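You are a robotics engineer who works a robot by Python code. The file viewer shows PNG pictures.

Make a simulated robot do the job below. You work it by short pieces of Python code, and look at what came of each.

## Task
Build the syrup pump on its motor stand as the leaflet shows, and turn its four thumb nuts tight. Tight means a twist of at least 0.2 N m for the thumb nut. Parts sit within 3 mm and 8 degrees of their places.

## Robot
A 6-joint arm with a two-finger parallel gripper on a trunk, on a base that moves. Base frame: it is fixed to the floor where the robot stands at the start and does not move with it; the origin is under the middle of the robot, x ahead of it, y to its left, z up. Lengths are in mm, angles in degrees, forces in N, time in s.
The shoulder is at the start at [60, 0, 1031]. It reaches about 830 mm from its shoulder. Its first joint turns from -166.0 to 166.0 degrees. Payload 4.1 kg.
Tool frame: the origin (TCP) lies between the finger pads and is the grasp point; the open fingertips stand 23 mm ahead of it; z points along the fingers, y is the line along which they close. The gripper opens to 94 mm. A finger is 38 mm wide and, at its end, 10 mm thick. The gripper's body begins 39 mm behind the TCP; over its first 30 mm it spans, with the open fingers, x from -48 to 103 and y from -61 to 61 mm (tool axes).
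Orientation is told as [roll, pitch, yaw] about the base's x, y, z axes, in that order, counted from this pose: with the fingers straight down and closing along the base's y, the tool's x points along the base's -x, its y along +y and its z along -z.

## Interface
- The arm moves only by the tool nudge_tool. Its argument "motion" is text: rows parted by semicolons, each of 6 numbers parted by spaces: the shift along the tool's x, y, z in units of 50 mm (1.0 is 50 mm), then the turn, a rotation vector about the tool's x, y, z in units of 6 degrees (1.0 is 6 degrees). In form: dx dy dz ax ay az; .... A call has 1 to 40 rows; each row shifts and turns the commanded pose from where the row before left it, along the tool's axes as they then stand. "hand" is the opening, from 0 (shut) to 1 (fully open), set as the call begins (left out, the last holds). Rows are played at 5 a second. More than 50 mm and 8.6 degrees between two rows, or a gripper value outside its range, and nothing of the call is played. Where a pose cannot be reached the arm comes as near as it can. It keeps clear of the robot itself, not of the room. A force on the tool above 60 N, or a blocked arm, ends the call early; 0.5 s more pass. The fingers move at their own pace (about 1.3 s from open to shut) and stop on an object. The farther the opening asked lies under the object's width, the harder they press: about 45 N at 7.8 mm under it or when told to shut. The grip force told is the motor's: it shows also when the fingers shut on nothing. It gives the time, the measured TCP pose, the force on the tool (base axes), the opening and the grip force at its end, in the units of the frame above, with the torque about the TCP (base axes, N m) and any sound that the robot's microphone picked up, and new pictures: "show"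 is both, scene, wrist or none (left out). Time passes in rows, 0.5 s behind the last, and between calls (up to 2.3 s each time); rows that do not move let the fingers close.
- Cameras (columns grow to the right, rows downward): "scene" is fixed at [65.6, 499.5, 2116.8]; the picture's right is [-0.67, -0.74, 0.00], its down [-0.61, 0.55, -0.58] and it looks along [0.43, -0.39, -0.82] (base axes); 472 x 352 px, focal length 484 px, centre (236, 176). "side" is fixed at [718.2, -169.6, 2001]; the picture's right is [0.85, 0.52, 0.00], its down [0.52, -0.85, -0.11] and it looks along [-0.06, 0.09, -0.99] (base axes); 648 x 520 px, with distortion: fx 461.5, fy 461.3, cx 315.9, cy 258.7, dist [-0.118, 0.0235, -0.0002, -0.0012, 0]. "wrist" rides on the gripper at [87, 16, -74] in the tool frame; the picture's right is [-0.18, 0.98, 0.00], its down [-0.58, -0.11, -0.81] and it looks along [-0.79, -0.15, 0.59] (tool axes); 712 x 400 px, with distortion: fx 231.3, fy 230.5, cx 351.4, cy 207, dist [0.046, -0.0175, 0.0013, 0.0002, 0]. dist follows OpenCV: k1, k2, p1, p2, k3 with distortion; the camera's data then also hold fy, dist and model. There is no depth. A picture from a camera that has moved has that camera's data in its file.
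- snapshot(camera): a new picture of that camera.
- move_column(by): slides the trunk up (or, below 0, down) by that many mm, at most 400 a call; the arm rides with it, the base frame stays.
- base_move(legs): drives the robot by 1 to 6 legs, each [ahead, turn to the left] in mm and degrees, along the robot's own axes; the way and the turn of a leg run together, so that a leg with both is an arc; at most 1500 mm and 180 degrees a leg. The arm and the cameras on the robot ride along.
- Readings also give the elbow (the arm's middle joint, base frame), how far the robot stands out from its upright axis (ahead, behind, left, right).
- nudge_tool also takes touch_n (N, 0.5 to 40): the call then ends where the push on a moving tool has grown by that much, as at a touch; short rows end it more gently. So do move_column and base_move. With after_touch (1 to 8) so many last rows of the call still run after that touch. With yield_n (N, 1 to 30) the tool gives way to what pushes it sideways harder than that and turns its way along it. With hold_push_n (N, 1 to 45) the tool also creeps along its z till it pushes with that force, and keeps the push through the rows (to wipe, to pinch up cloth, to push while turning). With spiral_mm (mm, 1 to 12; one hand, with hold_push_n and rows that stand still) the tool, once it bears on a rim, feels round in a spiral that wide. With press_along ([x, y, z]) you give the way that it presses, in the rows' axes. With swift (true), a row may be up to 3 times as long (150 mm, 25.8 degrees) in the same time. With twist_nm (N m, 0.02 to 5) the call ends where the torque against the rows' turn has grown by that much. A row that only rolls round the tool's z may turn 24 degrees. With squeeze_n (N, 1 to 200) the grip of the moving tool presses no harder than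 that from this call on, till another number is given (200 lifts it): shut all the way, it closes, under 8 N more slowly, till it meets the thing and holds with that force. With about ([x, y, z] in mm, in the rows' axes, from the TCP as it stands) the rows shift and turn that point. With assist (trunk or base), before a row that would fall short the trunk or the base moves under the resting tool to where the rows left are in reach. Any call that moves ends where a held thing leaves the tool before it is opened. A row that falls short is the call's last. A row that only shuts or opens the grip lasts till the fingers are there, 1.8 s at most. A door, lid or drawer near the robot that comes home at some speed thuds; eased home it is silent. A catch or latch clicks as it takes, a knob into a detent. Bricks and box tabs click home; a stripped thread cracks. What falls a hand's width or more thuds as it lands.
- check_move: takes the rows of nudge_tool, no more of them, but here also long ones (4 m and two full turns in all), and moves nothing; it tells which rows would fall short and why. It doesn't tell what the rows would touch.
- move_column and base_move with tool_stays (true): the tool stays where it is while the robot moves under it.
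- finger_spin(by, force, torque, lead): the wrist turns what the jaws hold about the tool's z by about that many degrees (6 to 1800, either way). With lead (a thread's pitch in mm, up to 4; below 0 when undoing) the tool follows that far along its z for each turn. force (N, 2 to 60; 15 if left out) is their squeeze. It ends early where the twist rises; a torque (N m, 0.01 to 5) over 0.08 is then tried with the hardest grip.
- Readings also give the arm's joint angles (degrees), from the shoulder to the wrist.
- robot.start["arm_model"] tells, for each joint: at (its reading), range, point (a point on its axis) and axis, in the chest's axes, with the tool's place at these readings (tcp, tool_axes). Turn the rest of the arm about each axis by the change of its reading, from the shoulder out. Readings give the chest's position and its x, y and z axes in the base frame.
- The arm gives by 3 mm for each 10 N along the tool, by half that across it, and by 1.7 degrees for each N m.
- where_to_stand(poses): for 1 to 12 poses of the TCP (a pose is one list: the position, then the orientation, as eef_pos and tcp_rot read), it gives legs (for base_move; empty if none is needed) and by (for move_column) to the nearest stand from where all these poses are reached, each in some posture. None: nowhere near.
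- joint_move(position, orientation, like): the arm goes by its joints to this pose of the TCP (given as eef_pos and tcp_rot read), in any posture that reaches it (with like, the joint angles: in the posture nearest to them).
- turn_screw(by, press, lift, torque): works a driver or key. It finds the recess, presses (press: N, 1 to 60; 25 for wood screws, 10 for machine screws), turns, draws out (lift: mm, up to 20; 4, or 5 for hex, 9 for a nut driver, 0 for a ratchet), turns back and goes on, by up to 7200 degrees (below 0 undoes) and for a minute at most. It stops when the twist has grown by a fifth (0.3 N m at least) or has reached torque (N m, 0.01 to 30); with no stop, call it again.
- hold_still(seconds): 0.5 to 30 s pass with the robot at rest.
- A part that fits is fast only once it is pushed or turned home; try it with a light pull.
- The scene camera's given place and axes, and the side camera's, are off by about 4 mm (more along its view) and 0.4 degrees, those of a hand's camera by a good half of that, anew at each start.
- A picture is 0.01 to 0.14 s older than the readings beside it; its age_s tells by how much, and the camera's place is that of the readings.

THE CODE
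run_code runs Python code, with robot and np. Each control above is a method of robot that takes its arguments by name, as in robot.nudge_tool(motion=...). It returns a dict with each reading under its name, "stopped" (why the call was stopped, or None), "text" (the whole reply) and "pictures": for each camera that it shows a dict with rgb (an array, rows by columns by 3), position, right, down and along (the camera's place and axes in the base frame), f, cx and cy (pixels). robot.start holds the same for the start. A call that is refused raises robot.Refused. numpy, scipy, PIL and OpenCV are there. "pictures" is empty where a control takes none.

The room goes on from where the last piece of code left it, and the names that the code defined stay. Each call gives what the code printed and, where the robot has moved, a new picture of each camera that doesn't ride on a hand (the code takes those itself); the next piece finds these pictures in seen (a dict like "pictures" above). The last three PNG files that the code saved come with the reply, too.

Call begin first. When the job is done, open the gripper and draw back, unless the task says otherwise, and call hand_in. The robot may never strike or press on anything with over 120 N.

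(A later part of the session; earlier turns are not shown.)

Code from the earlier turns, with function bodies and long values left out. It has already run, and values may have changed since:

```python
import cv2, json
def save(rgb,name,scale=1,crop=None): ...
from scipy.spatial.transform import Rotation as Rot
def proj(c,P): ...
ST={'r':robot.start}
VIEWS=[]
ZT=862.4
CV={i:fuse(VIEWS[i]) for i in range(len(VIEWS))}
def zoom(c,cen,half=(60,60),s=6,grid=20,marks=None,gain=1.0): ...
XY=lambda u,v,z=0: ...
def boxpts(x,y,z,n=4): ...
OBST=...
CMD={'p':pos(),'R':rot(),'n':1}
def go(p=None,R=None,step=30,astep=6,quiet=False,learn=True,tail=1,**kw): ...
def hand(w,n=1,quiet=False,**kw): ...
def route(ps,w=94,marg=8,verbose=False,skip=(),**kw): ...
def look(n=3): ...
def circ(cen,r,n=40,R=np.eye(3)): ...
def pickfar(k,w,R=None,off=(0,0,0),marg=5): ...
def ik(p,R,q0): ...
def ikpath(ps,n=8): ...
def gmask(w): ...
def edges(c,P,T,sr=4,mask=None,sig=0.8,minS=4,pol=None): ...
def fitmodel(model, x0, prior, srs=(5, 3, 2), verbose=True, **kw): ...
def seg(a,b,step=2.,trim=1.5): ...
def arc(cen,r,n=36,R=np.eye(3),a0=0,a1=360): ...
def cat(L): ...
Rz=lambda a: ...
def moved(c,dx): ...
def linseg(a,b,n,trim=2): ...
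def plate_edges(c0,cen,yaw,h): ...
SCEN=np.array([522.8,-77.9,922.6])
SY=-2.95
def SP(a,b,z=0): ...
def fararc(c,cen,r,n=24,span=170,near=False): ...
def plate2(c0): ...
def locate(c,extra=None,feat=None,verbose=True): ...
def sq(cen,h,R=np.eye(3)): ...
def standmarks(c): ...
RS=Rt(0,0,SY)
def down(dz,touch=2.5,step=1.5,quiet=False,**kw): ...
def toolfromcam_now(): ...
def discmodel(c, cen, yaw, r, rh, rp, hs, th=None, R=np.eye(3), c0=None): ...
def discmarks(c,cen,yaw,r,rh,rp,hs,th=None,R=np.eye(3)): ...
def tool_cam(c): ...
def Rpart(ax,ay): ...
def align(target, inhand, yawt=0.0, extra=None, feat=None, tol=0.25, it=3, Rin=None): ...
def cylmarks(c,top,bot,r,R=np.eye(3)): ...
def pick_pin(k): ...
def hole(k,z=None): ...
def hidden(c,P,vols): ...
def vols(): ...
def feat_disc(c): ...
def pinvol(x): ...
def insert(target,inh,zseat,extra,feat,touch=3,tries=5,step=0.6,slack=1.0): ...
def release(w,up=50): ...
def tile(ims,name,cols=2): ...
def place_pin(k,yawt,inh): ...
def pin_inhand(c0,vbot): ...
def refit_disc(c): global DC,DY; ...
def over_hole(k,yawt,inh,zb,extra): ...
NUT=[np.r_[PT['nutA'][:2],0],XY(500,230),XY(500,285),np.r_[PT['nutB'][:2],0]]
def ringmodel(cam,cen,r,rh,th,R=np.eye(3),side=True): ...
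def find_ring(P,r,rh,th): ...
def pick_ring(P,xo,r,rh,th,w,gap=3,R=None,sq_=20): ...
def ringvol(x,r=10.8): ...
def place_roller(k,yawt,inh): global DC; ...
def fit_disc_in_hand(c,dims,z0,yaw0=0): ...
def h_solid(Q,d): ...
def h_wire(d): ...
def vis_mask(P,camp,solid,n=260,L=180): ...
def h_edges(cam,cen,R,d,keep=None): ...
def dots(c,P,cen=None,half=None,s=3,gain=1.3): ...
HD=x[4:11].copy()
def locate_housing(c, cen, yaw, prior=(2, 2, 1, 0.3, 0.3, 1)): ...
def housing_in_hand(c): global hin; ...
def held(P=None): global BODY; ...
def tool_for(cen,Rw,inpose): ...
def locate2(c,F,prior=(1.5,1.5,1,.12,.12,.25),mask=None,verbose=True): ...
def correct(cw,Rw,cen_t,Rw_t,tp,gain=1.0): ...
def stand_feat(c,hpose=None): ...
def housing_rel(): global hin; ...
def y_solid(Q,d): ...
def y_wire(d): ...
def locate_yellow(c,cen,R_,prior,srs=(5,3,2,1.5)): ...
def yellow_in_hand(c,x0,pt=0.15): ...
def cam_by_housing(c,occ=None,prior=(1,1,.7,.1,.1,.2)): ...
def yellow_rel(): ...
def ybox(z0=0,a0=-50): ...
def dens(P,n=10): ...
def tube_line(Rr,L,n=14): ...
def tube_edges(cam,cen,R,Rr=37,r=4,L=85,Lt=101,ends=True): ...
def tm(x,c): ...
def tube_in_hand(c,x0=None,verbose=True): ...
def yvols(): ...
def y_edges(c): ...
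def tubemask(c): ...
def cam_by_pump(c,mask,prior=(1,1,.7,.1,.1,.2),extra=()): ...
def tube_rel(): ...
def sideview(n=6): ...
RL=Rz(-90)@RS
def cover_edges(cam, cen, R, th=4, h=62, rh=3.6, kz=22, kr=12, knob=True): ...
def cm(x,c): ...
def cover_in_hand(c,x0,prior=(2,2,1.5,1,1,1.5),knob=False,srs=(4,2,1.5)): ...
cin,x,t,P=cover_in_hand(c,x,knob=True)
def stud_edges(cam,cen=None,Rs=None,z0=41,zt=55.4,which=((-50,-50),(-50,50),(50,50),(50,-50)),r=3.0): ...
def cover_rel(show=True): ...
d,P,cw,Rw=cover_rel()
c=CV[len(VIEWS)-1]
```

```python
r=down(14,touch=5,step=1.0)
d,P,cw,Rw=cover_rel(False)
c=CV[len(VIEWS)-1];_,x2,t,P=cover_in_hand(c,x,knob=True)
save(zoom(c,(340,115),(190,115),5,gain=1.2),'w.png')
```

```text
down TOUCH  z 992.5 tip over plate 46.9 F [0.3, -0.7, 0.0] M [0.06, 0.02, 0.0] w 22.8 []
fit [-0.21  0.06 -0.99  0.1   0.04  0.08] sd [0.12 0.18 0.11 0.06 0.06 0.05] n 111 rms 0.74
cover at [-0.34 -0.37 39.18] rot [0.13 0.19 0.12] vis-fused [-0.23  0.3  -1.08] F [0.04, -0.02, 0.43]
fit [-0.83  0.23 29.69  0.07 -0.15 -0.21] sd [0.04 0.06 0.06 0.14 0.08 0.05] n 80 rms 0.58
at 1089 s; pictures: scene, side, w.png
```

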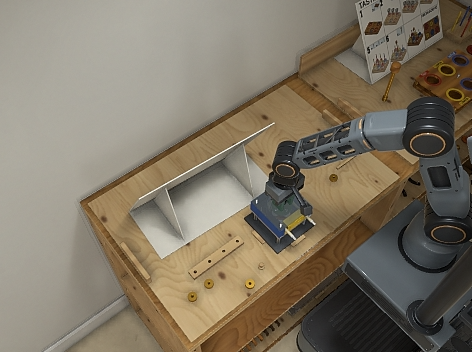

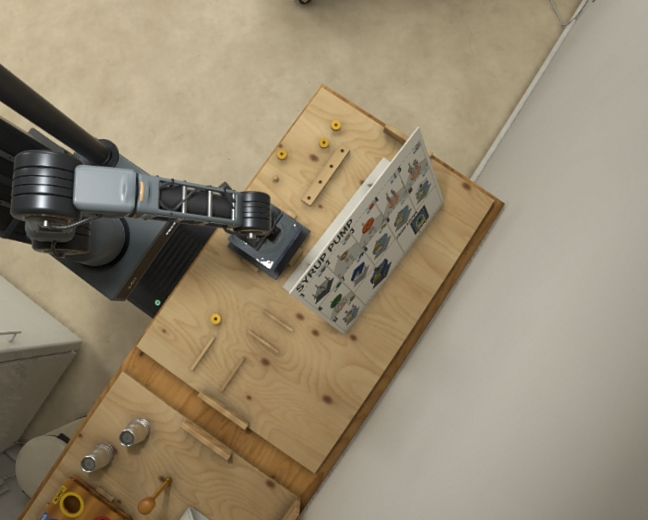

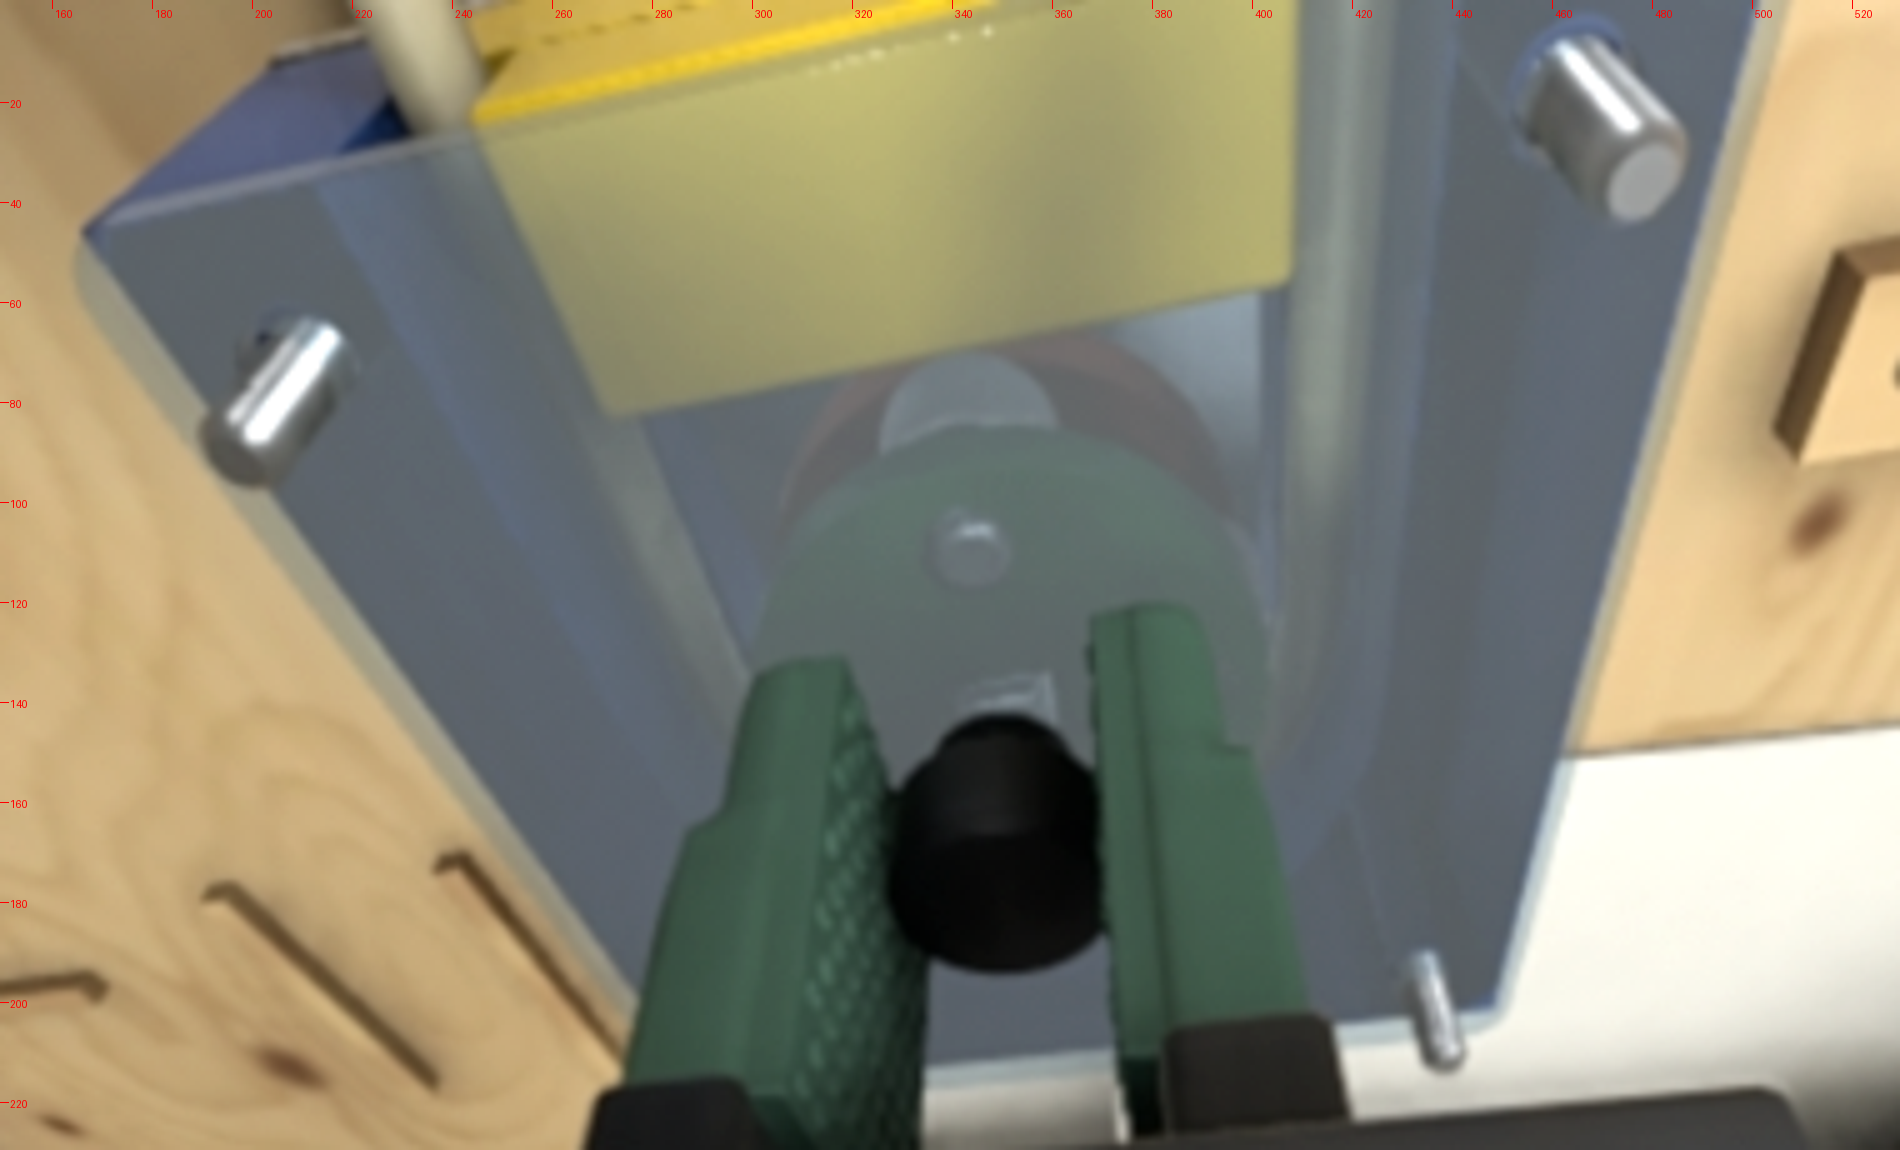

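```python
hand(40,n=2,quiet=True);held()
go(CMD['p']+[0,0,45],step=8,quiet=True,learn=False)
OBST['knob']=(tuple(SP(0,0,52)),-2.85,(12,12,12))
OBST['tube']=(tuple(SP(-82,0,20)),-2.85,(21,42,4))
hand(94,quiet=True)
route([(SP(-150,0,115),RS),(SP(-150,0,72),RS)],marg=8,verbose=True)
c=look(5)
save(zoom(c,(365,190),(110,55),8,gain=1.3),'w.png')
```

```text
[ 373.  -70. 1038.] [ 0.  0. -3.] {'L': 418, 'leafG': 101, 'wallG': 409, 'tableB': 213, 'leafA': 111, 'wallA': 403, 'block': 363, 'stand': 35, 'knob': 43, 'tube': 67} 
[373. -70. 995.] [ 0.  0. -3.] {'L': 324, 'leafG': 239, 'wallG': 546, 'tableB': 171, 'leafA': 238, 'wallA': 541, 'block': 400, 'stand': 66, 'knob': 100, 'tube': 37}
at 1095 s; pictures: scene, side, w.png
```

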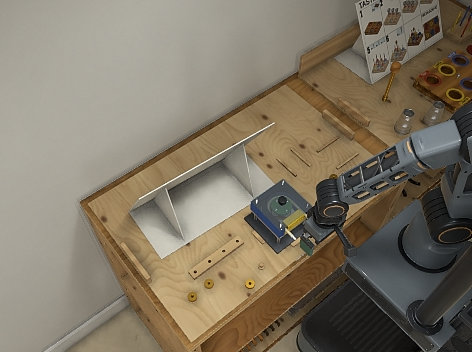

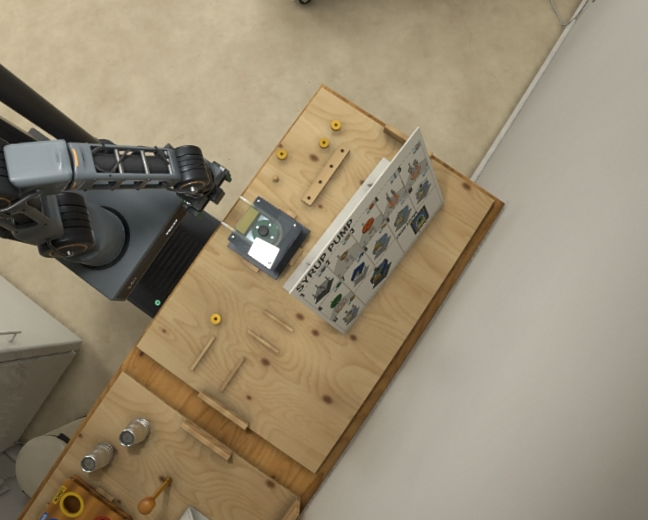

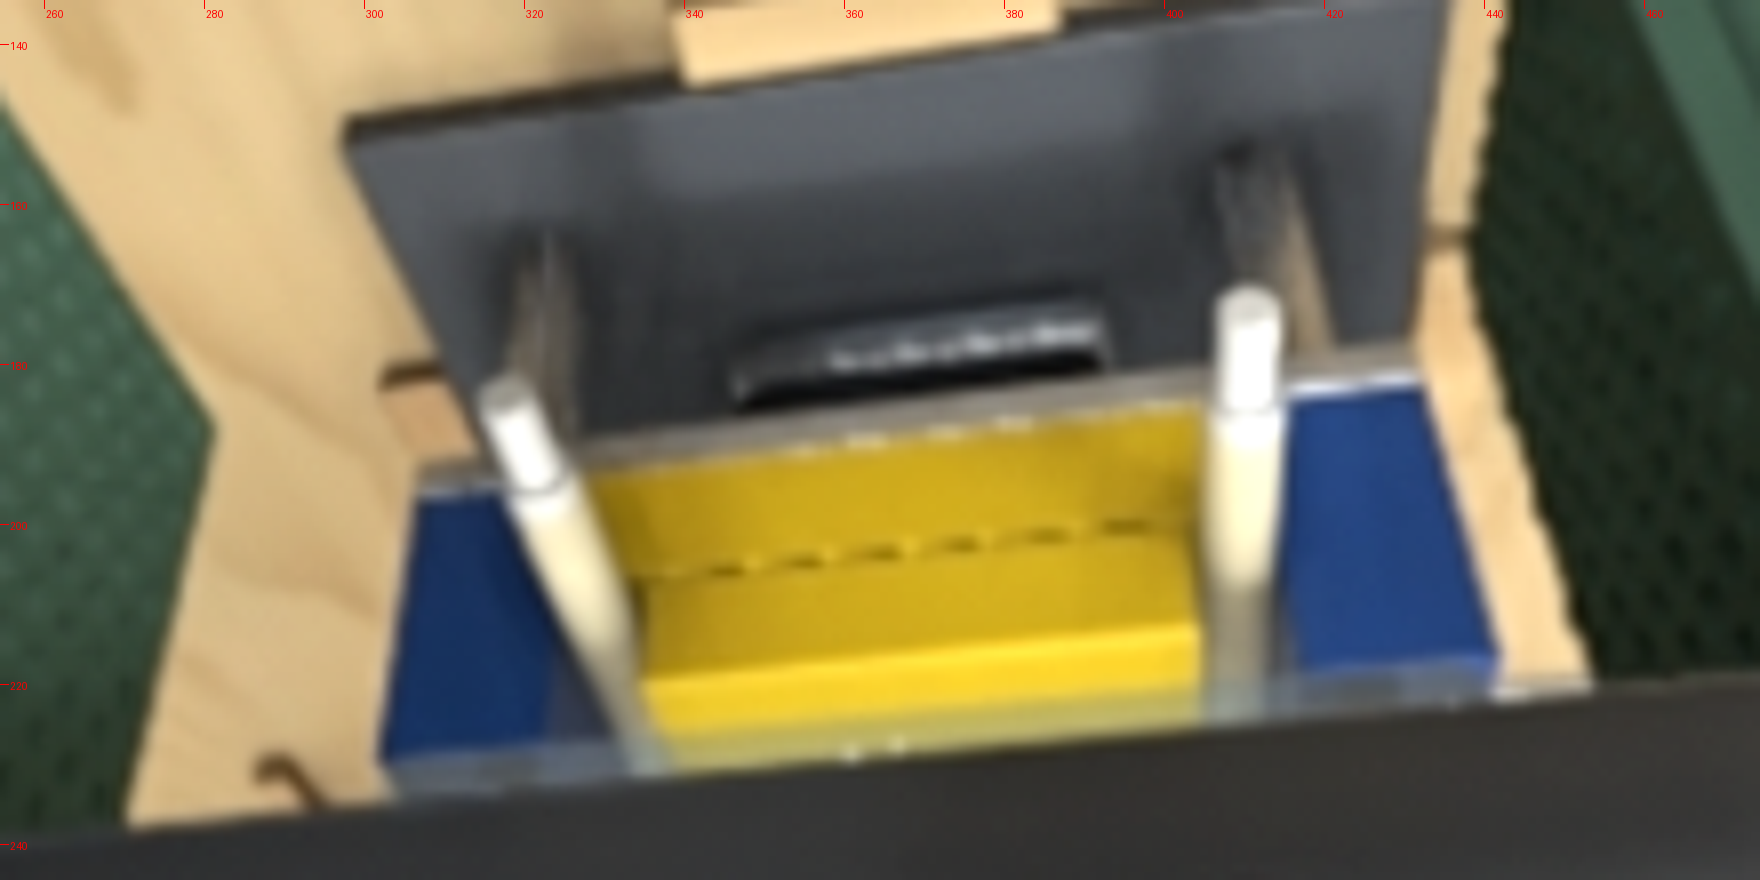

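```python
print(NUT)
nb=np.array([518,-314.4,ZT])
route([(SP(-150,0,115),RS),(np.r_[nb[:2]-[10,0],1030],RS),(np.r_[nb[:2]-[10,0],ZT+60],RS)],marg=8)
c,xy=find_ring(nb,13,3.5,12);print(xy)
save(zoom(c,proj(c,np.r_[xy,ZT+6]),(40,35),14,gain=1.4),'w.png')
```

```text
[array([434.45, 122.11,   0.  ]), array([510.82, 204.85,   0.  ]), array([513.55, 259.79,   0.  ]), array([ 518.05, -314.43,    0.  ])]
fit [ 519.24 -314.98] sd [0.07 0.07] n 43 rms 0.63
[ 519.24 -314.98]
at 1101 s; pictures: scene, side, w.png
```

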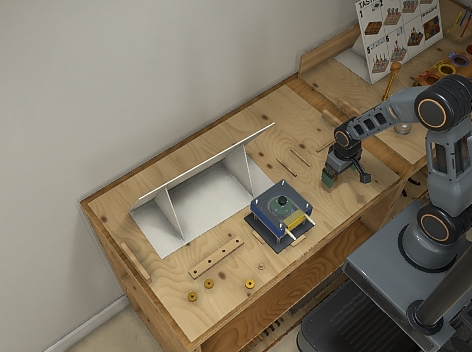

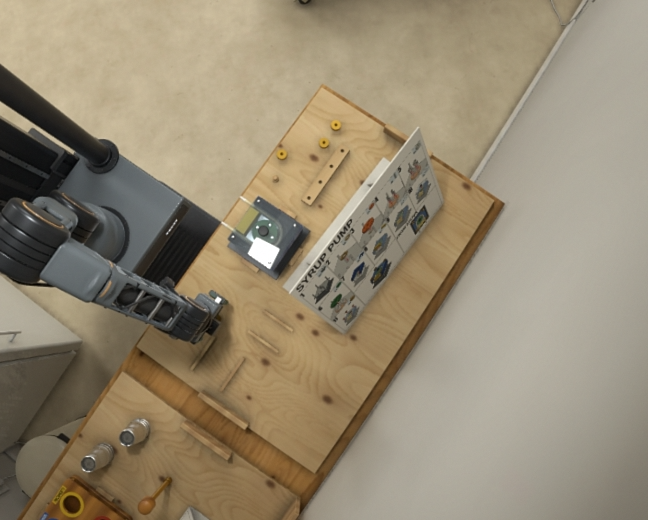

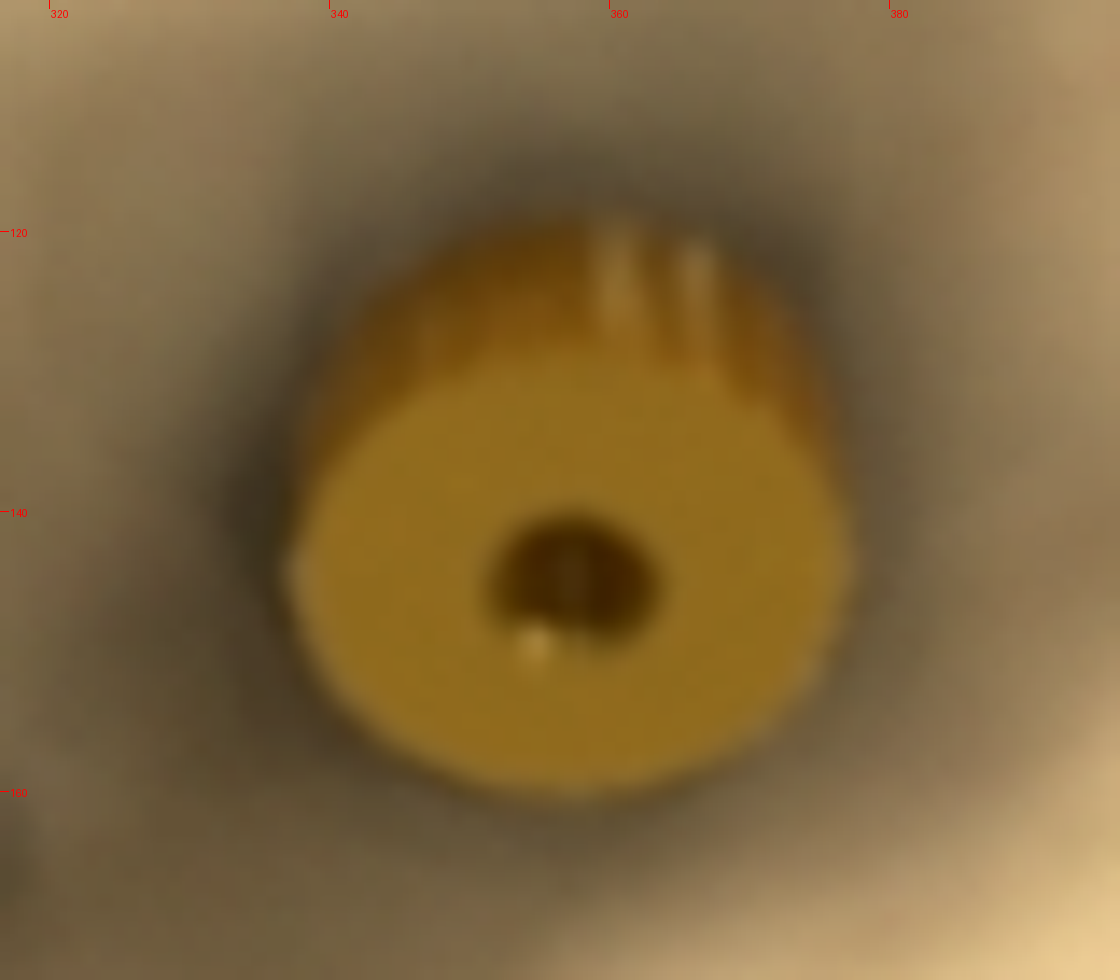

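```python
NR,NH,NT=12.9,3.8,12
def nut_in_tool(c,x0,prior=(2,2,.4,.3),srs=(4,2,1.5)):
    t=tool_cam(c);t['_f']=c['rgb'].astype(np.float32)
    x=fitmodel(lambda x:[(t,*ringmodel(t,x[:3],NR,NH,NT,Rpart(0,x[3])),gmask(c['w']+1))],x0,prior,srs=srs,minS=2)
    Rp=Rpart(0,x[3]);bot=x[:3]+Rp@np.array([0,0,-NT])
    z=zoom(c,proj(t,x[:3]+[0,0,4]),(40,40),8,grid=10,gain=1.4,marks=[proj(t,circ(x[:3],NR,40,Rp)),proj(t,circ(x[:3],NH,30,Rp)),proj(t,circ(bot,NR,40,Rp))])
    return x,bot,z
def pick_nut(P,R=None,gap=2.5):
    R=RS if R is None else R
    hand(36,quiet=True)
    p=np.r_[P[:2],ZT+gap+23]
    route([(np.r_[p[:2],max(CMD['p'][2],960)],R),(p+[0,0,22],R)],w=36,marg=5)
    c,xy=find_ring(P,NR,NH,NT)
    off=c['fp']-CMD['p']; p=np.r_[xy,ZT+gap+23]-off
    rr=go(p,R,step=6,touch_n=4,quiet=True,learn=False); assert not rr['stopped']
    for k in range(3):
        c=look(4);zt=c['fp'][2]-ZT-NT
        x,bot,z=nut_in_tool(c,[0,0,zt,0])
        if abs(x[0])<0.3 or k==2: break
        go(CMD['p']+CMD['R']@[x[0]*0.9,x[1]*0.8,0],quiet=True,learn=False)
    rr=hand(0,n=3,squeeze_n=25,quiet=True); print('w',rr['gripper_width']);assert abs(rr['gripper_width']-26)<3
    c0=look();zt=c0['fp'][2]-ZT-NT
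    go(CMD['p']+[0,0,25],R,step=8,quiet=True); go(np.r_[p[:2],1035],R,quiet=True)
    c=look(4);x,bot,z2=nut_in_tool(c,[x[0],0.1,zt,0],(2,.3,.4,1.0))
    print('in hand top',x,'bottom',bot,'z from pose',zt)
    return bot,[z,z2]
nin,ims=pick_nut(np.r_[xy,ZT]);tile(ims,'w.png')
```

```text
fit [ 519.51 -314.74] sd [0.07 0.07] n 42 rms 0.63
fit [ 0.37 -1.53 14.08  0.05] sd [0.33 0.09 0.32 0.27] n 38 rms 0.53
fit [ 0.12 -1.62 14.35  0.04] sd [0.33 0.09 0.31 0.27] n 39 rms 0.54
w 24.9
fit [-0.08  0.05 14.34  1.34] sd [0.36 0.11 0.37 0.5 ] n 30 rms 0.66
in hand top [-0.08  0.05 14.34  1.34] bottom [ 0.2   0.05 26.33] z from pose 14.278252388571332
at 1113 s; pictures: scene, side, w.png
```

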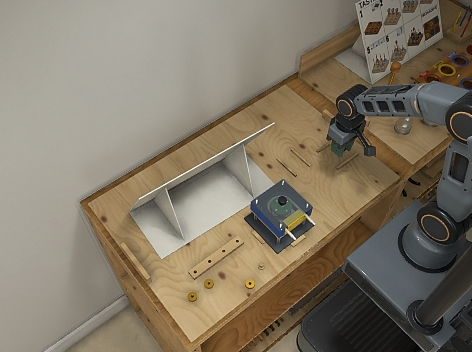

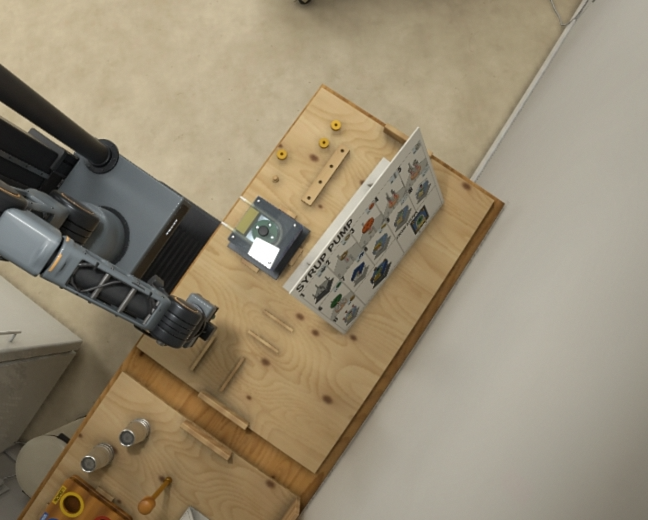

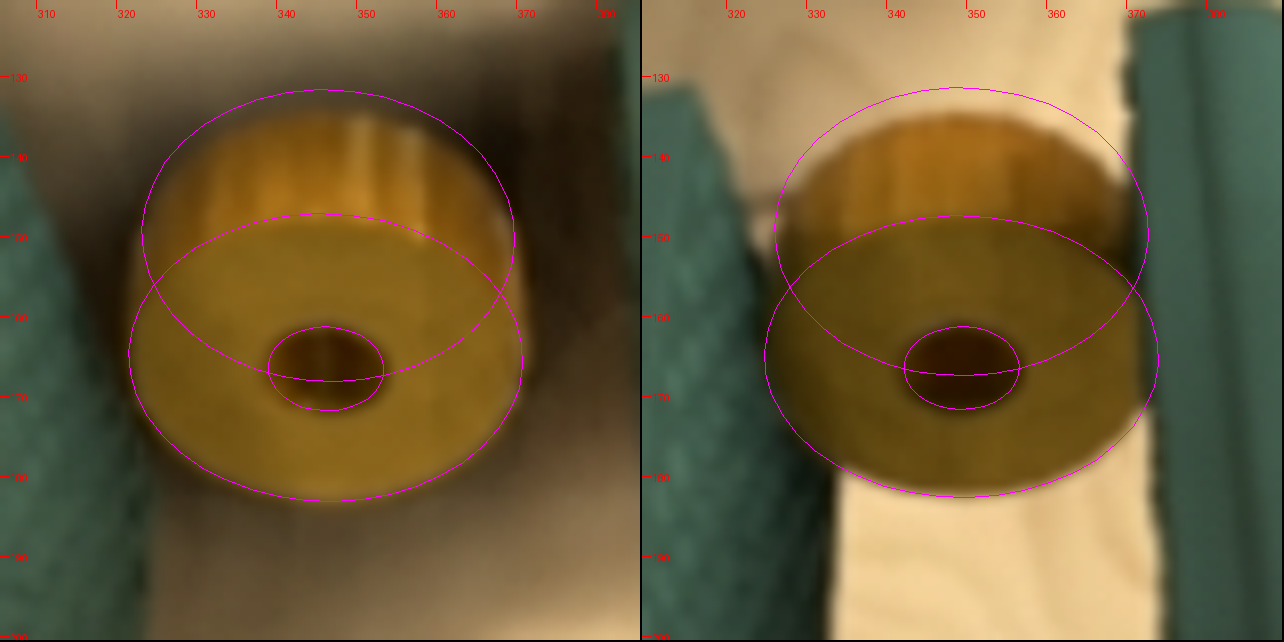

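```python
held(np.vstack([circ([0,0,27],13,12)]))
na=np.r_[NUT[0][:2],ZT]
route([(np.r_[430,-200,1040],RS),(np.r_[na[:2],1040],RS),(na+[25,0,65],RS)],w=26,marg=8)
v1=look(5)
route([(na+[-55,45,45],RS)],w=26,marg=8)
v2=look(5)
route([(na+[-20,0,70],RS),(na+[-20,-20,65],RL)],w=26,marg=8)
v3=look(5)
def nm(x,c):
    cen=np.r_[x[:2],ZT+x[2]];d=cen-c['position'];a=np.degrees(np.arctan2(d[1],d[0]))
    return cat([arc(cen,x[3],24,a0=a-75,a1=a+75),arc(cen,x[4],16),arc(cen-[0,0,x[5]],x[3],16,a0=a+115,a1=a+245)])
vs=[v1,v2,v3]
for c in vs:c['_f']=c['rgb'].astype(np.float32)
x=fitmodel(lambda x:[(c,*nm(x,c),gmask(27)) for c in vs],[na[0],na[1],11,12.9,3.7,10],[3,3,2,.5,.5,2],srs=(5,3,1.5),minS=2)
tile([zoom(c,proj(c,np.r_[x[:2],ZT+6]),(30,30),10,grid=10,gain=1.3,marks=[proj(c,circ(np.r_[x[:2],ZT+x[2]],x[3])),proj(c,circ(np.r_[x[:2],ZT+x[2]],x[4])),proj(c,circ(np.r_[x[:2],ZT+x[2]-x[5]],x[3]))][:m]) for m in(0,3) for c in vs],'w.png',3)
```

```text
fit [436.31 121.13  11.11  13.12   3.44   7.36] sd [0.05 0.07 0.16 0.06 0.05 0.31] n 102 rms 0.71
at 1126 s; pictures: scene, side, w.png
```

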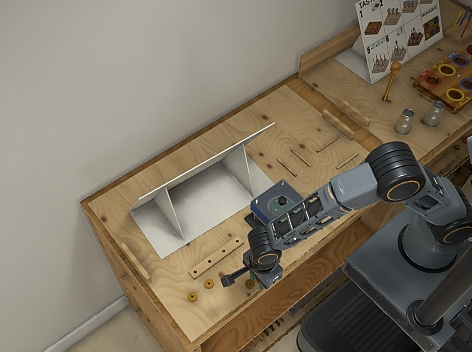

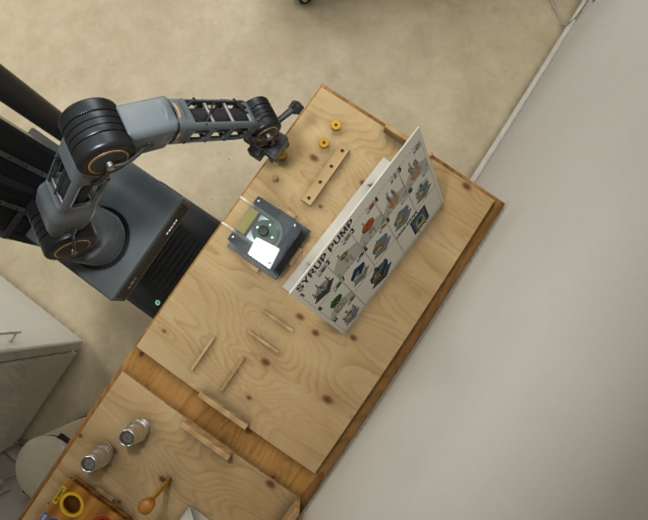

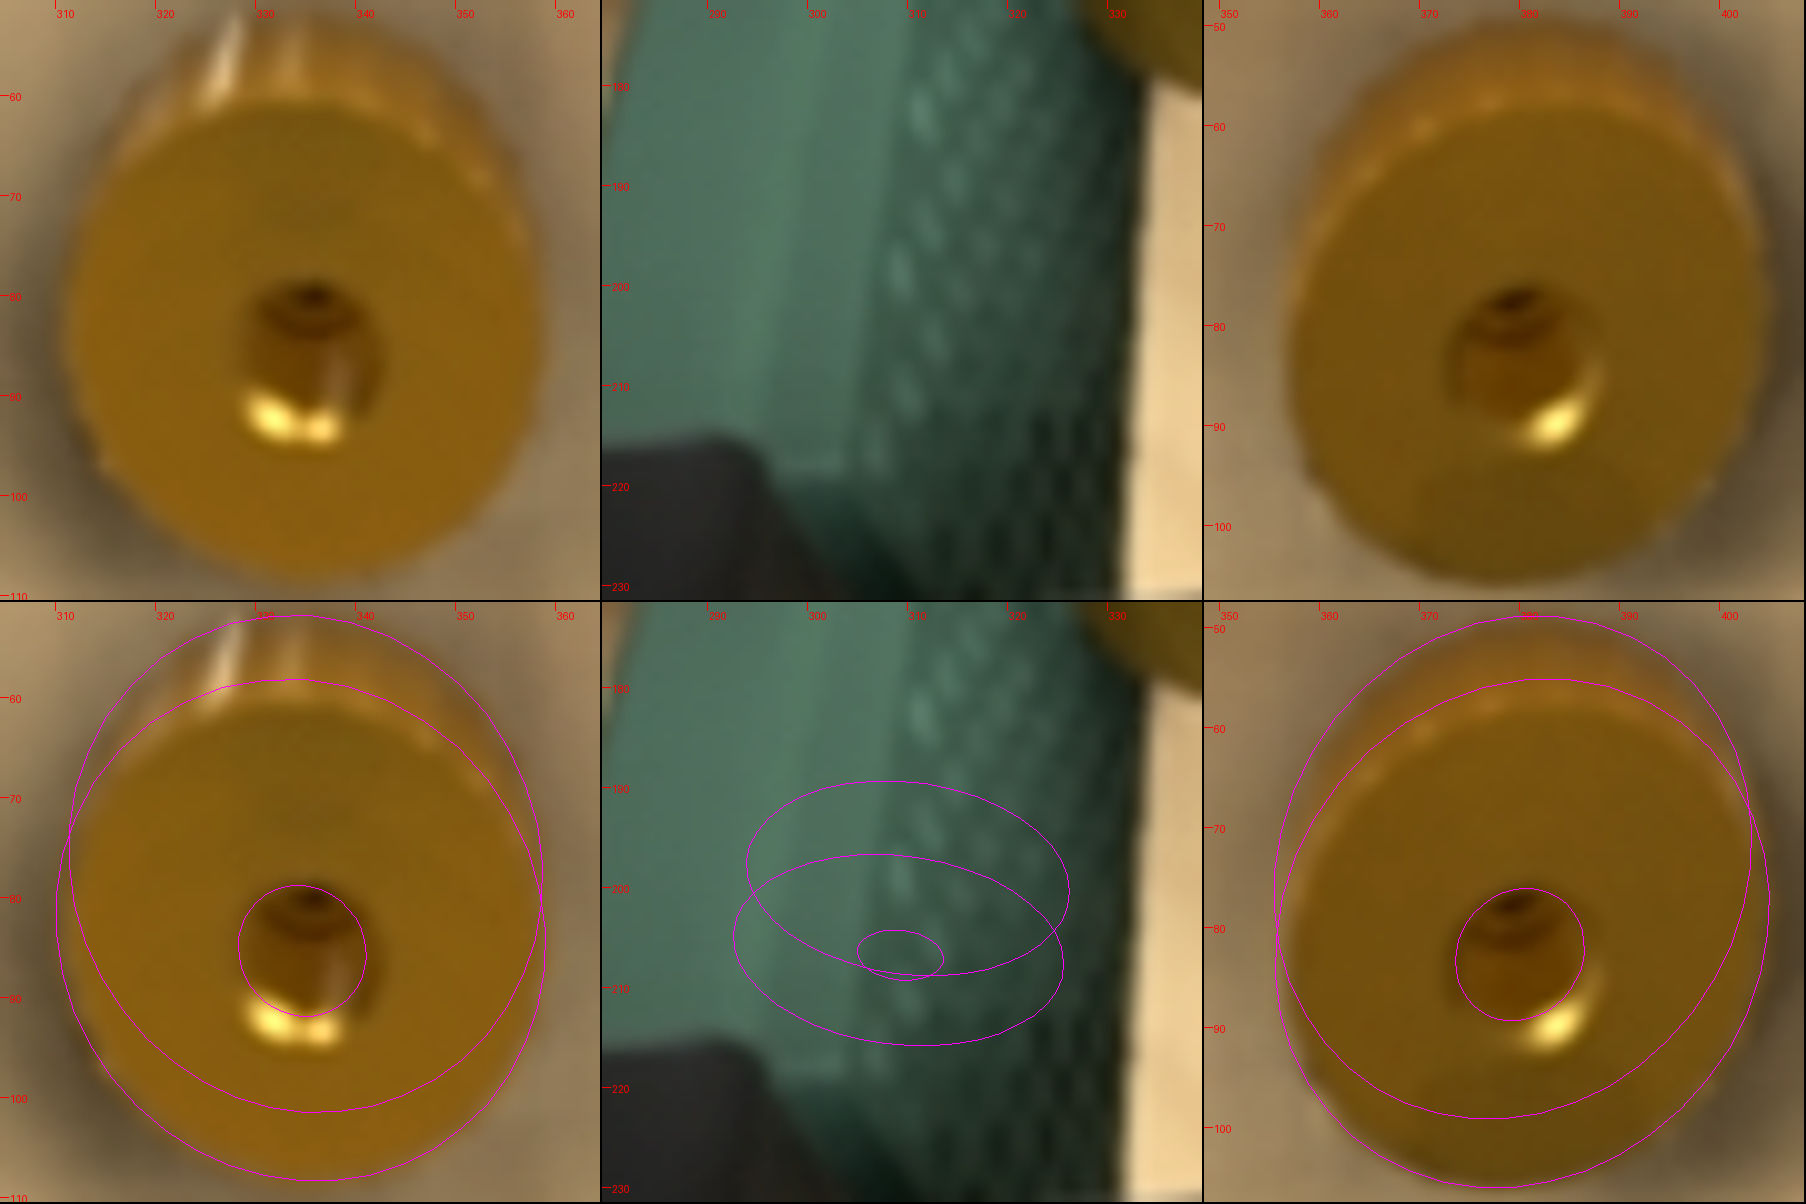

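```python
spot=XY(445,215,ZT)
route([(np.r_[CMD['p'][:2],950],RL),(spot+[0,0,85],RS),(spot+[0,0,36],RS)],w=26,marg=8)
r=down(14,touch=2.5,step=1.0)
c=look(4);print('tool z over table',c['fp'][2]-ZT)
hand(38,n=2,quiet=True);held()
vs=[look(5)]
for dy in(-90,0,90):
    go(R=Rz(dy)@RS,astep=8,quiet=True,learn=False);vs.append(look(5));print(ST['r']['joint angles'],ST['r']['eef_pos'],vs[-1]['fp'])
go(R=RS,astep=8,quiet=True,learn=False)
ims=[]
for c in vs:
    x,bot,z=nut_in_tool(c,[0,0,14.3,0],(2,2,.01,.01));ims.append(z)
tile(ims,'w.png',2)
```

```text
down TOUCH  z 888.4 tip over plate -57.2 F [0.8, 0.1, 1.1] M [-0.03, -0.01, 0.01] w 24.9 []
tool z over table 26.368565203234994
[-63.2, 54.2, 0.0, 73.2, -0.3, 52.4, 153.7] [455.2, 193.7, 888.0] [454.31 193.83 887.66]
[-63.1, 54.2, 0.0, 73.1, -0.4, 52.6, 63.5] [455.6, 193.0, 889.2] [455.53 193.29 888.89]
[-63.2, 54.1, 0.0, 73.2, -0.3, 52.6, -26.5] [454.8, 192.1, 888.9] [454.27 193.48 888.85]
fit [-0.2  -0.16 14.3   0.  ] sd [0.07 0.07 0.01 0.01] n 35 rms 0.63
fit [-1.77 -1.58 14.3   0.  ] sd [0.07 0.1  0.01 0.01] n 32 rms 0.66
fit [ 0.92  0.18 14.3   0.  ] sd [0.07 0.07 0.01 0.01] n 36 rms 0.59
fit [-1.49  0.87 14.3   0.  ] sd [0.07 0.07 0.01 0.01] n 40 rms 0.65
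at 1149 s; pictures: scene, side, w.png
```

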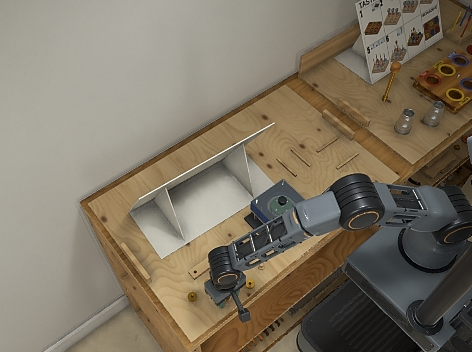

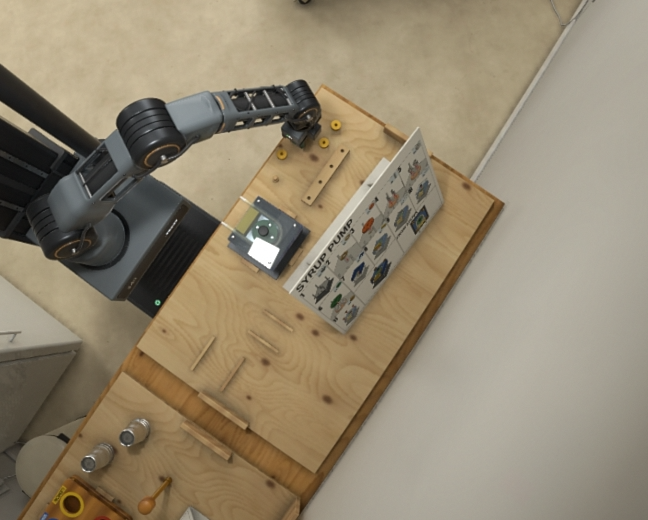

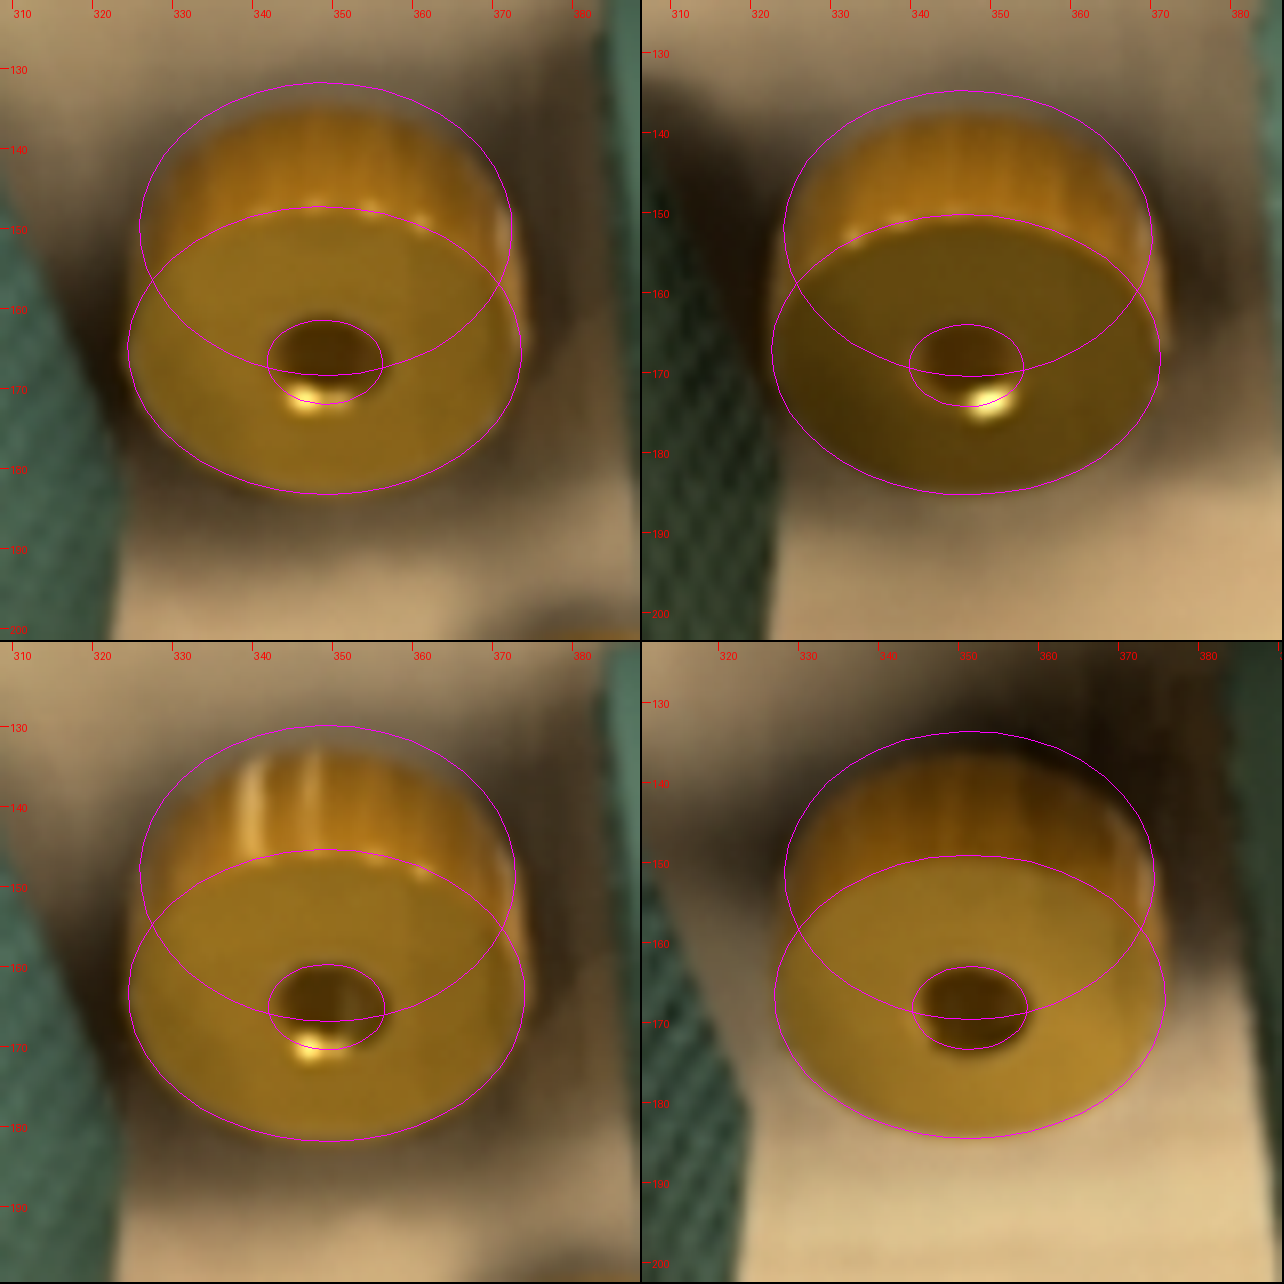

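```python
DX=0.6
def pick_nut(P,R=None,gap=2.5,direct=False):
    R=RS if R is None else R
    if not direct:
        hand(36,quiet=True)
        p=np.r_[P[:2],ZT+gap+23]
        route([(np.r_[p[:2],max(CMD['p'][2],960)],R),(p+[0,0,22],R)],w=36,marg=5)
        c,xy=find_ring(P,NR,NH,NT)
        off=c['fp']-CMD['p']; p=np.r_[xy,ZT+gap+23]-off+DX*R[:,0]
        rr=go(p,R,step=6,touch_n=4,quiet=True,learn=False); assert not rr['stopped']
    for k in range(3):
        c=look(4);zt=c['fp'][2]-ZT-NT
        x,bot,z=nut_in_tool(c,[0,0,zt,0],(2,2,.01,.01))
        if abs(x[0]+DX)<0.3 or k==2: break
        go(CMD['p']+CMD['R']@[(x[0]+DX)*0.9,x[1]*0.8,0],quiet=True,learn=False)
    rr=hand(0,n=3,squeeze_n=25,quiet=True); print('w',rr['gripper_width']);assert abs(rr['gripper_width']-26)<3
    c0=look();zt=c0['fp'][2]-ZT-NT
    go(CMD['p']+[0,0,25],R,step=8,quiet=True); go(np.r_[CMD['p'][:2],1040],R,quiet=True)
    c=look(4);x,bot,z2=nut_in_tool(c,[x[0],0.1,zt,0],(2,.3,.01,.01))
    bot=bot+[DX,0,0];print('in hand bottom',bot)
    held(circ(bot,13,12))
    return bot,[z,z2]
nin,ims=pick_nut(None,direct=True)
DONE=[]
def nutmask(c,bot):
    m=gmask(c['w']+1).copy();t=tool_cam(c)
    if bot is not None: cv2.fillConvexPoly(m,cv2.convexHull(np.round(proj(t,np.vstack([circ(bot+[0,0,-z],14) for z in(-.5,13)]))).astype(np.int32)),0)
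    return m
def cam_by_top(c,bot=None,prior=(1.2,1.2,1,.1,.1,.2),skip=()):
    studs=[s for s in((-50,-50),(-50,50),(50,50),(50,-50)) if s not in DONE and s not in skip]
    P,T,k=h_edges(c,SCEN,Rz(SY),HD);q=(P-SCEN)@Rz(SY);k=q[:,2]<37
    k&=(np.abs(q[:,:2]).max(1)>61)
    L=[(P[k],T[k]),y_edges(c)]
    e=Rz(SY).T@(c['position']-SCEN)
    for ax in(0,1):
        for s in(-1,1):
            z=38.6 if s*e[ax]>62 else 42.4
            A=np.zeros(3);B=np.zeros(3);A[ax]=B[ax]=s*62.1;A[1-ax]=-54;B[1-ax]=54;A[2]=B[2]=z;L.append(linseg(SP(*A),SP(*B),18))
    P,T=cat(L)
    vol=[np.vstack([circ(SP(0,0,z),12.5) for z in(42,64)])]+[np.vstack([circ(SP(a,b,z),13.8 if ((a,b) in DONE or (a,b) in skip) else 3.6,12) for z in (42.5,57)]) for a in(-50,50) for b in(-50,50)]+[SCEN+boxpts((-103,-62),(s*37-4.5,s*37+4.5),(15.5,24.5),2)@Rz(SY).T for s in(-1,1)]
    k=~hidden(c,P,vol);F=[(P[k],T[k])]
    if studs:
        Ps,Ts=stud_edges(c,z0=43.5,zt=55.1,which=studs,r=2.9);k=~hidden(c,Ps,vol[:1]);F+=[(Ps[k],Ts[k])]*2
    F=cat(F)
    return locate2(c,F,prior,mask=nutmask(c,bot)),F[0]
def nut_rel(S,bot,name='w.png'):
    c=look(5);d,P=cam_by_top(c,bot)
    cw=d['fp']+d['fR']@bot;q=Rz(SY).T@(cw-SCEN)
    print('nut bottom rel. stud',q-[*S,55.1],'tilt',np.degrees(Rz(SY).T@np.cross([0,0,-1],d['fR'][:,2]))[:2],'vis-fused',d['fp']-c['fp'],'F',ST['r']['mean force'])
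    if name:
        cen=proj(d,SP(*S,52))
        tile([dots(d,P,s=3),zoom(d,cen,(35,35),9,grid=10,gain=1.2,marks=[proj(d,circ(SP(*S,z),2.9)) for z in(42.4,54.5)])],name,2)
    return d,cw,q
S=(-50,-50)
route([(np.r_[430,0,1040],RS),(SP(*S,55+22+26.3),RS)],w=26,marg=8)
d,cw,q=nut_rel(S,nin)
```

```text
fit [-0.26  0.38 13.77 -0.  ] sd [0.07 0.07 0.01 0.01] n 35 rms 0.64
fit [-1.48 -0.24 14.67 -0.  ] sd [0.07 0.07 0.01 0.01] n 35 rms 0.65
fit [ 0.54  0.55 13.32  0.  ] sd [0.07 0.07 0.01 0.01] n 35 rms 0.59
w 24.4
fit [-0.06  0.05 14.49 -0.  ] sd [0.08 0.08 0.01 0.01] n 29 rms 0.84
in hand bottom [ 0.54  0.05 26.49]
fit [ 0.79 -0.5  -0.03  0.03  0.19  0.1 ] sd [0.16 0.24 0.19 0.07 0.06 0.04] n 190 rms 0.86
nut bottom rel. stud [-0.96  0.91 22.18] tilt [0.09 0.15] vis-fused [ 0.58 -0.31 -0.31] F [-0.49, -0.15, -0.16]
at 1161 s; pictures: scene, side, w.png
```

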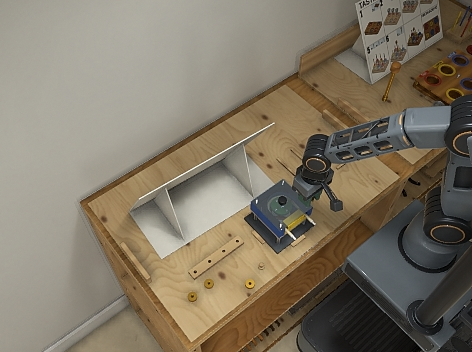

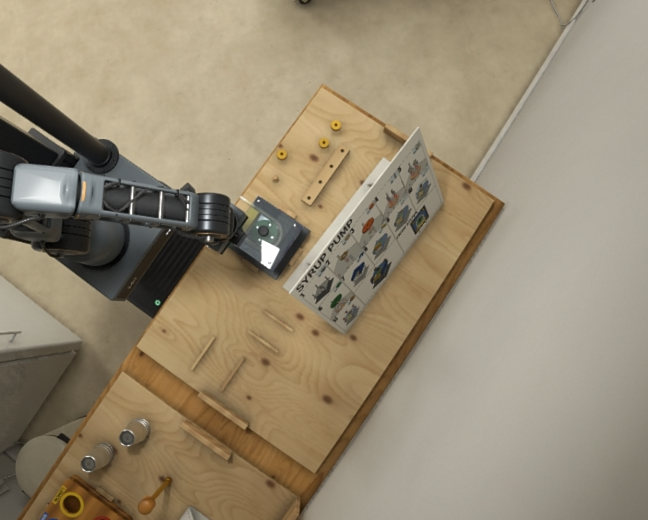

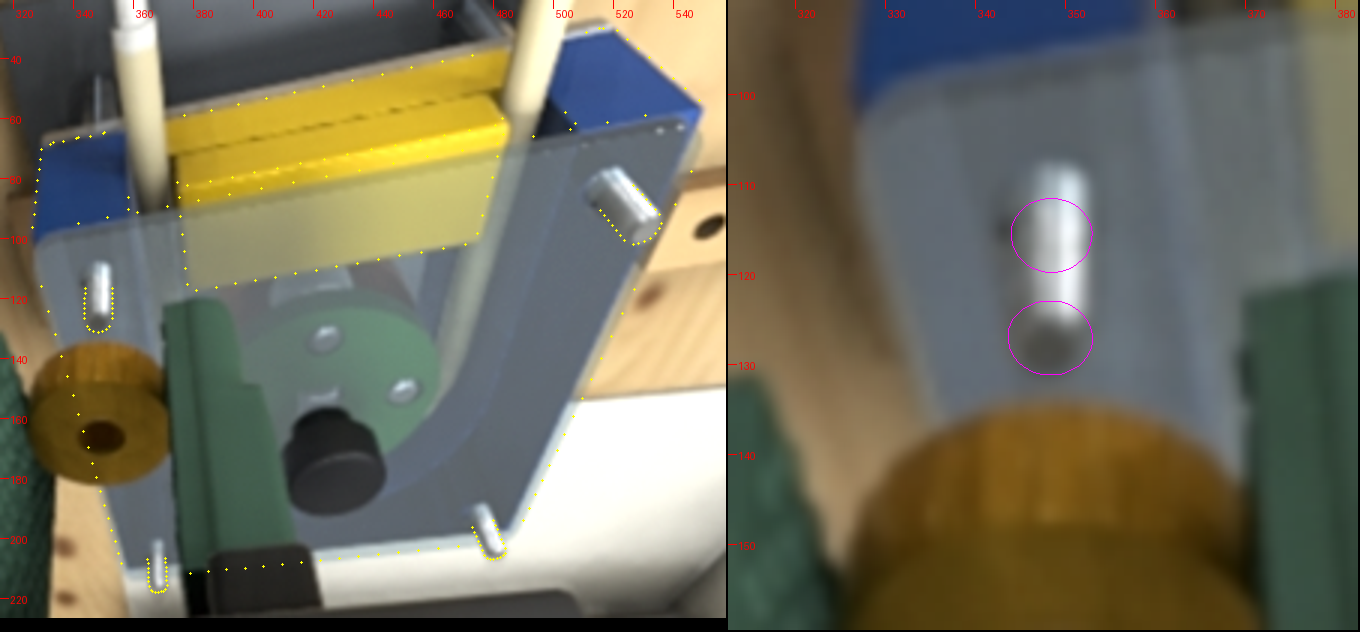

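```python
nin=np.array([0.6,0.05,26.3])
def fixxy(q,S,dz=0,g=0.85): return go(CMD['p']+Rz(SY)@np.r_[g*(np.array(S)-q[:2]),dz],step=5,quiet=True,learn=False)
fixxy(q,S,-18)
for k in range(3):
    d,cw,q=nut_rel(S,nin)
    if np.linalg.norm(q[:2]-S)<0.35: break
    fixxy(q,S,0,0.7)
r=down(9,touch=2.5,step=0.6)
d,cw,q=nut_rel(S,nin)
```

```text
fit [-0.53  0.03 -1.22  0.01  0.06 -0.04] sd [0.19 0.22 0.17 0.07 0.07 0.06] n 145 rms 0.86
nut bottom rel. stud [-0.25  0.6   4.06] tilt [ 0.02 -0.03] vis-fused [-0.62 -0.02 -1.31] F [0.05, -0.06, -0.18]
fit [-1.23  0.27  0.19 -0.08  0.   -0.08] sd [0.19 0.22 0.18 0.07 0.07 0.06] n 146 rms 0.91
nut bottom rel. stud [-0.42 -0.88  4.4 ] tilt [-0.11 -0.11] vis-fused [-1.27  0.05  0.21] F [-0.04, 0.01, -0.7]
fit [-0.95 -0.46 -0.81 -0.03 -0.02 -0.11] sd [0.19 0.22 0.17 0.07 0.07 0.06] n 151 rms 0.91
nut bottom rel. stud [0.32 0.12 3.81] tilt [-0.06 -0.12] vis-fused [-0.97 -0.67 -0.77] F [0.12, 0.17, -0.31]
down free  z 999.0 tip over plate 53.4 F [0.2, -0.4, -0.1] M [-0.05, -0.01, 0.0] w 24.4 []
fit [-1.1  -1.99 -0.59 -0.01 -0.02  0.1 ] sd [0.16 0.26 0.19 0.07 0.07 0.07] n 134 rms 0.93
nut bottom rel. stud [-0.31 -0.85 -4.53] tilt [ 0.02 -0.11] vis-fused [-1.04 -1.86 -0.55] F [-0.19, 0.2, -0.51]
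at 1169 s; pictures: scene, side, w.png
```

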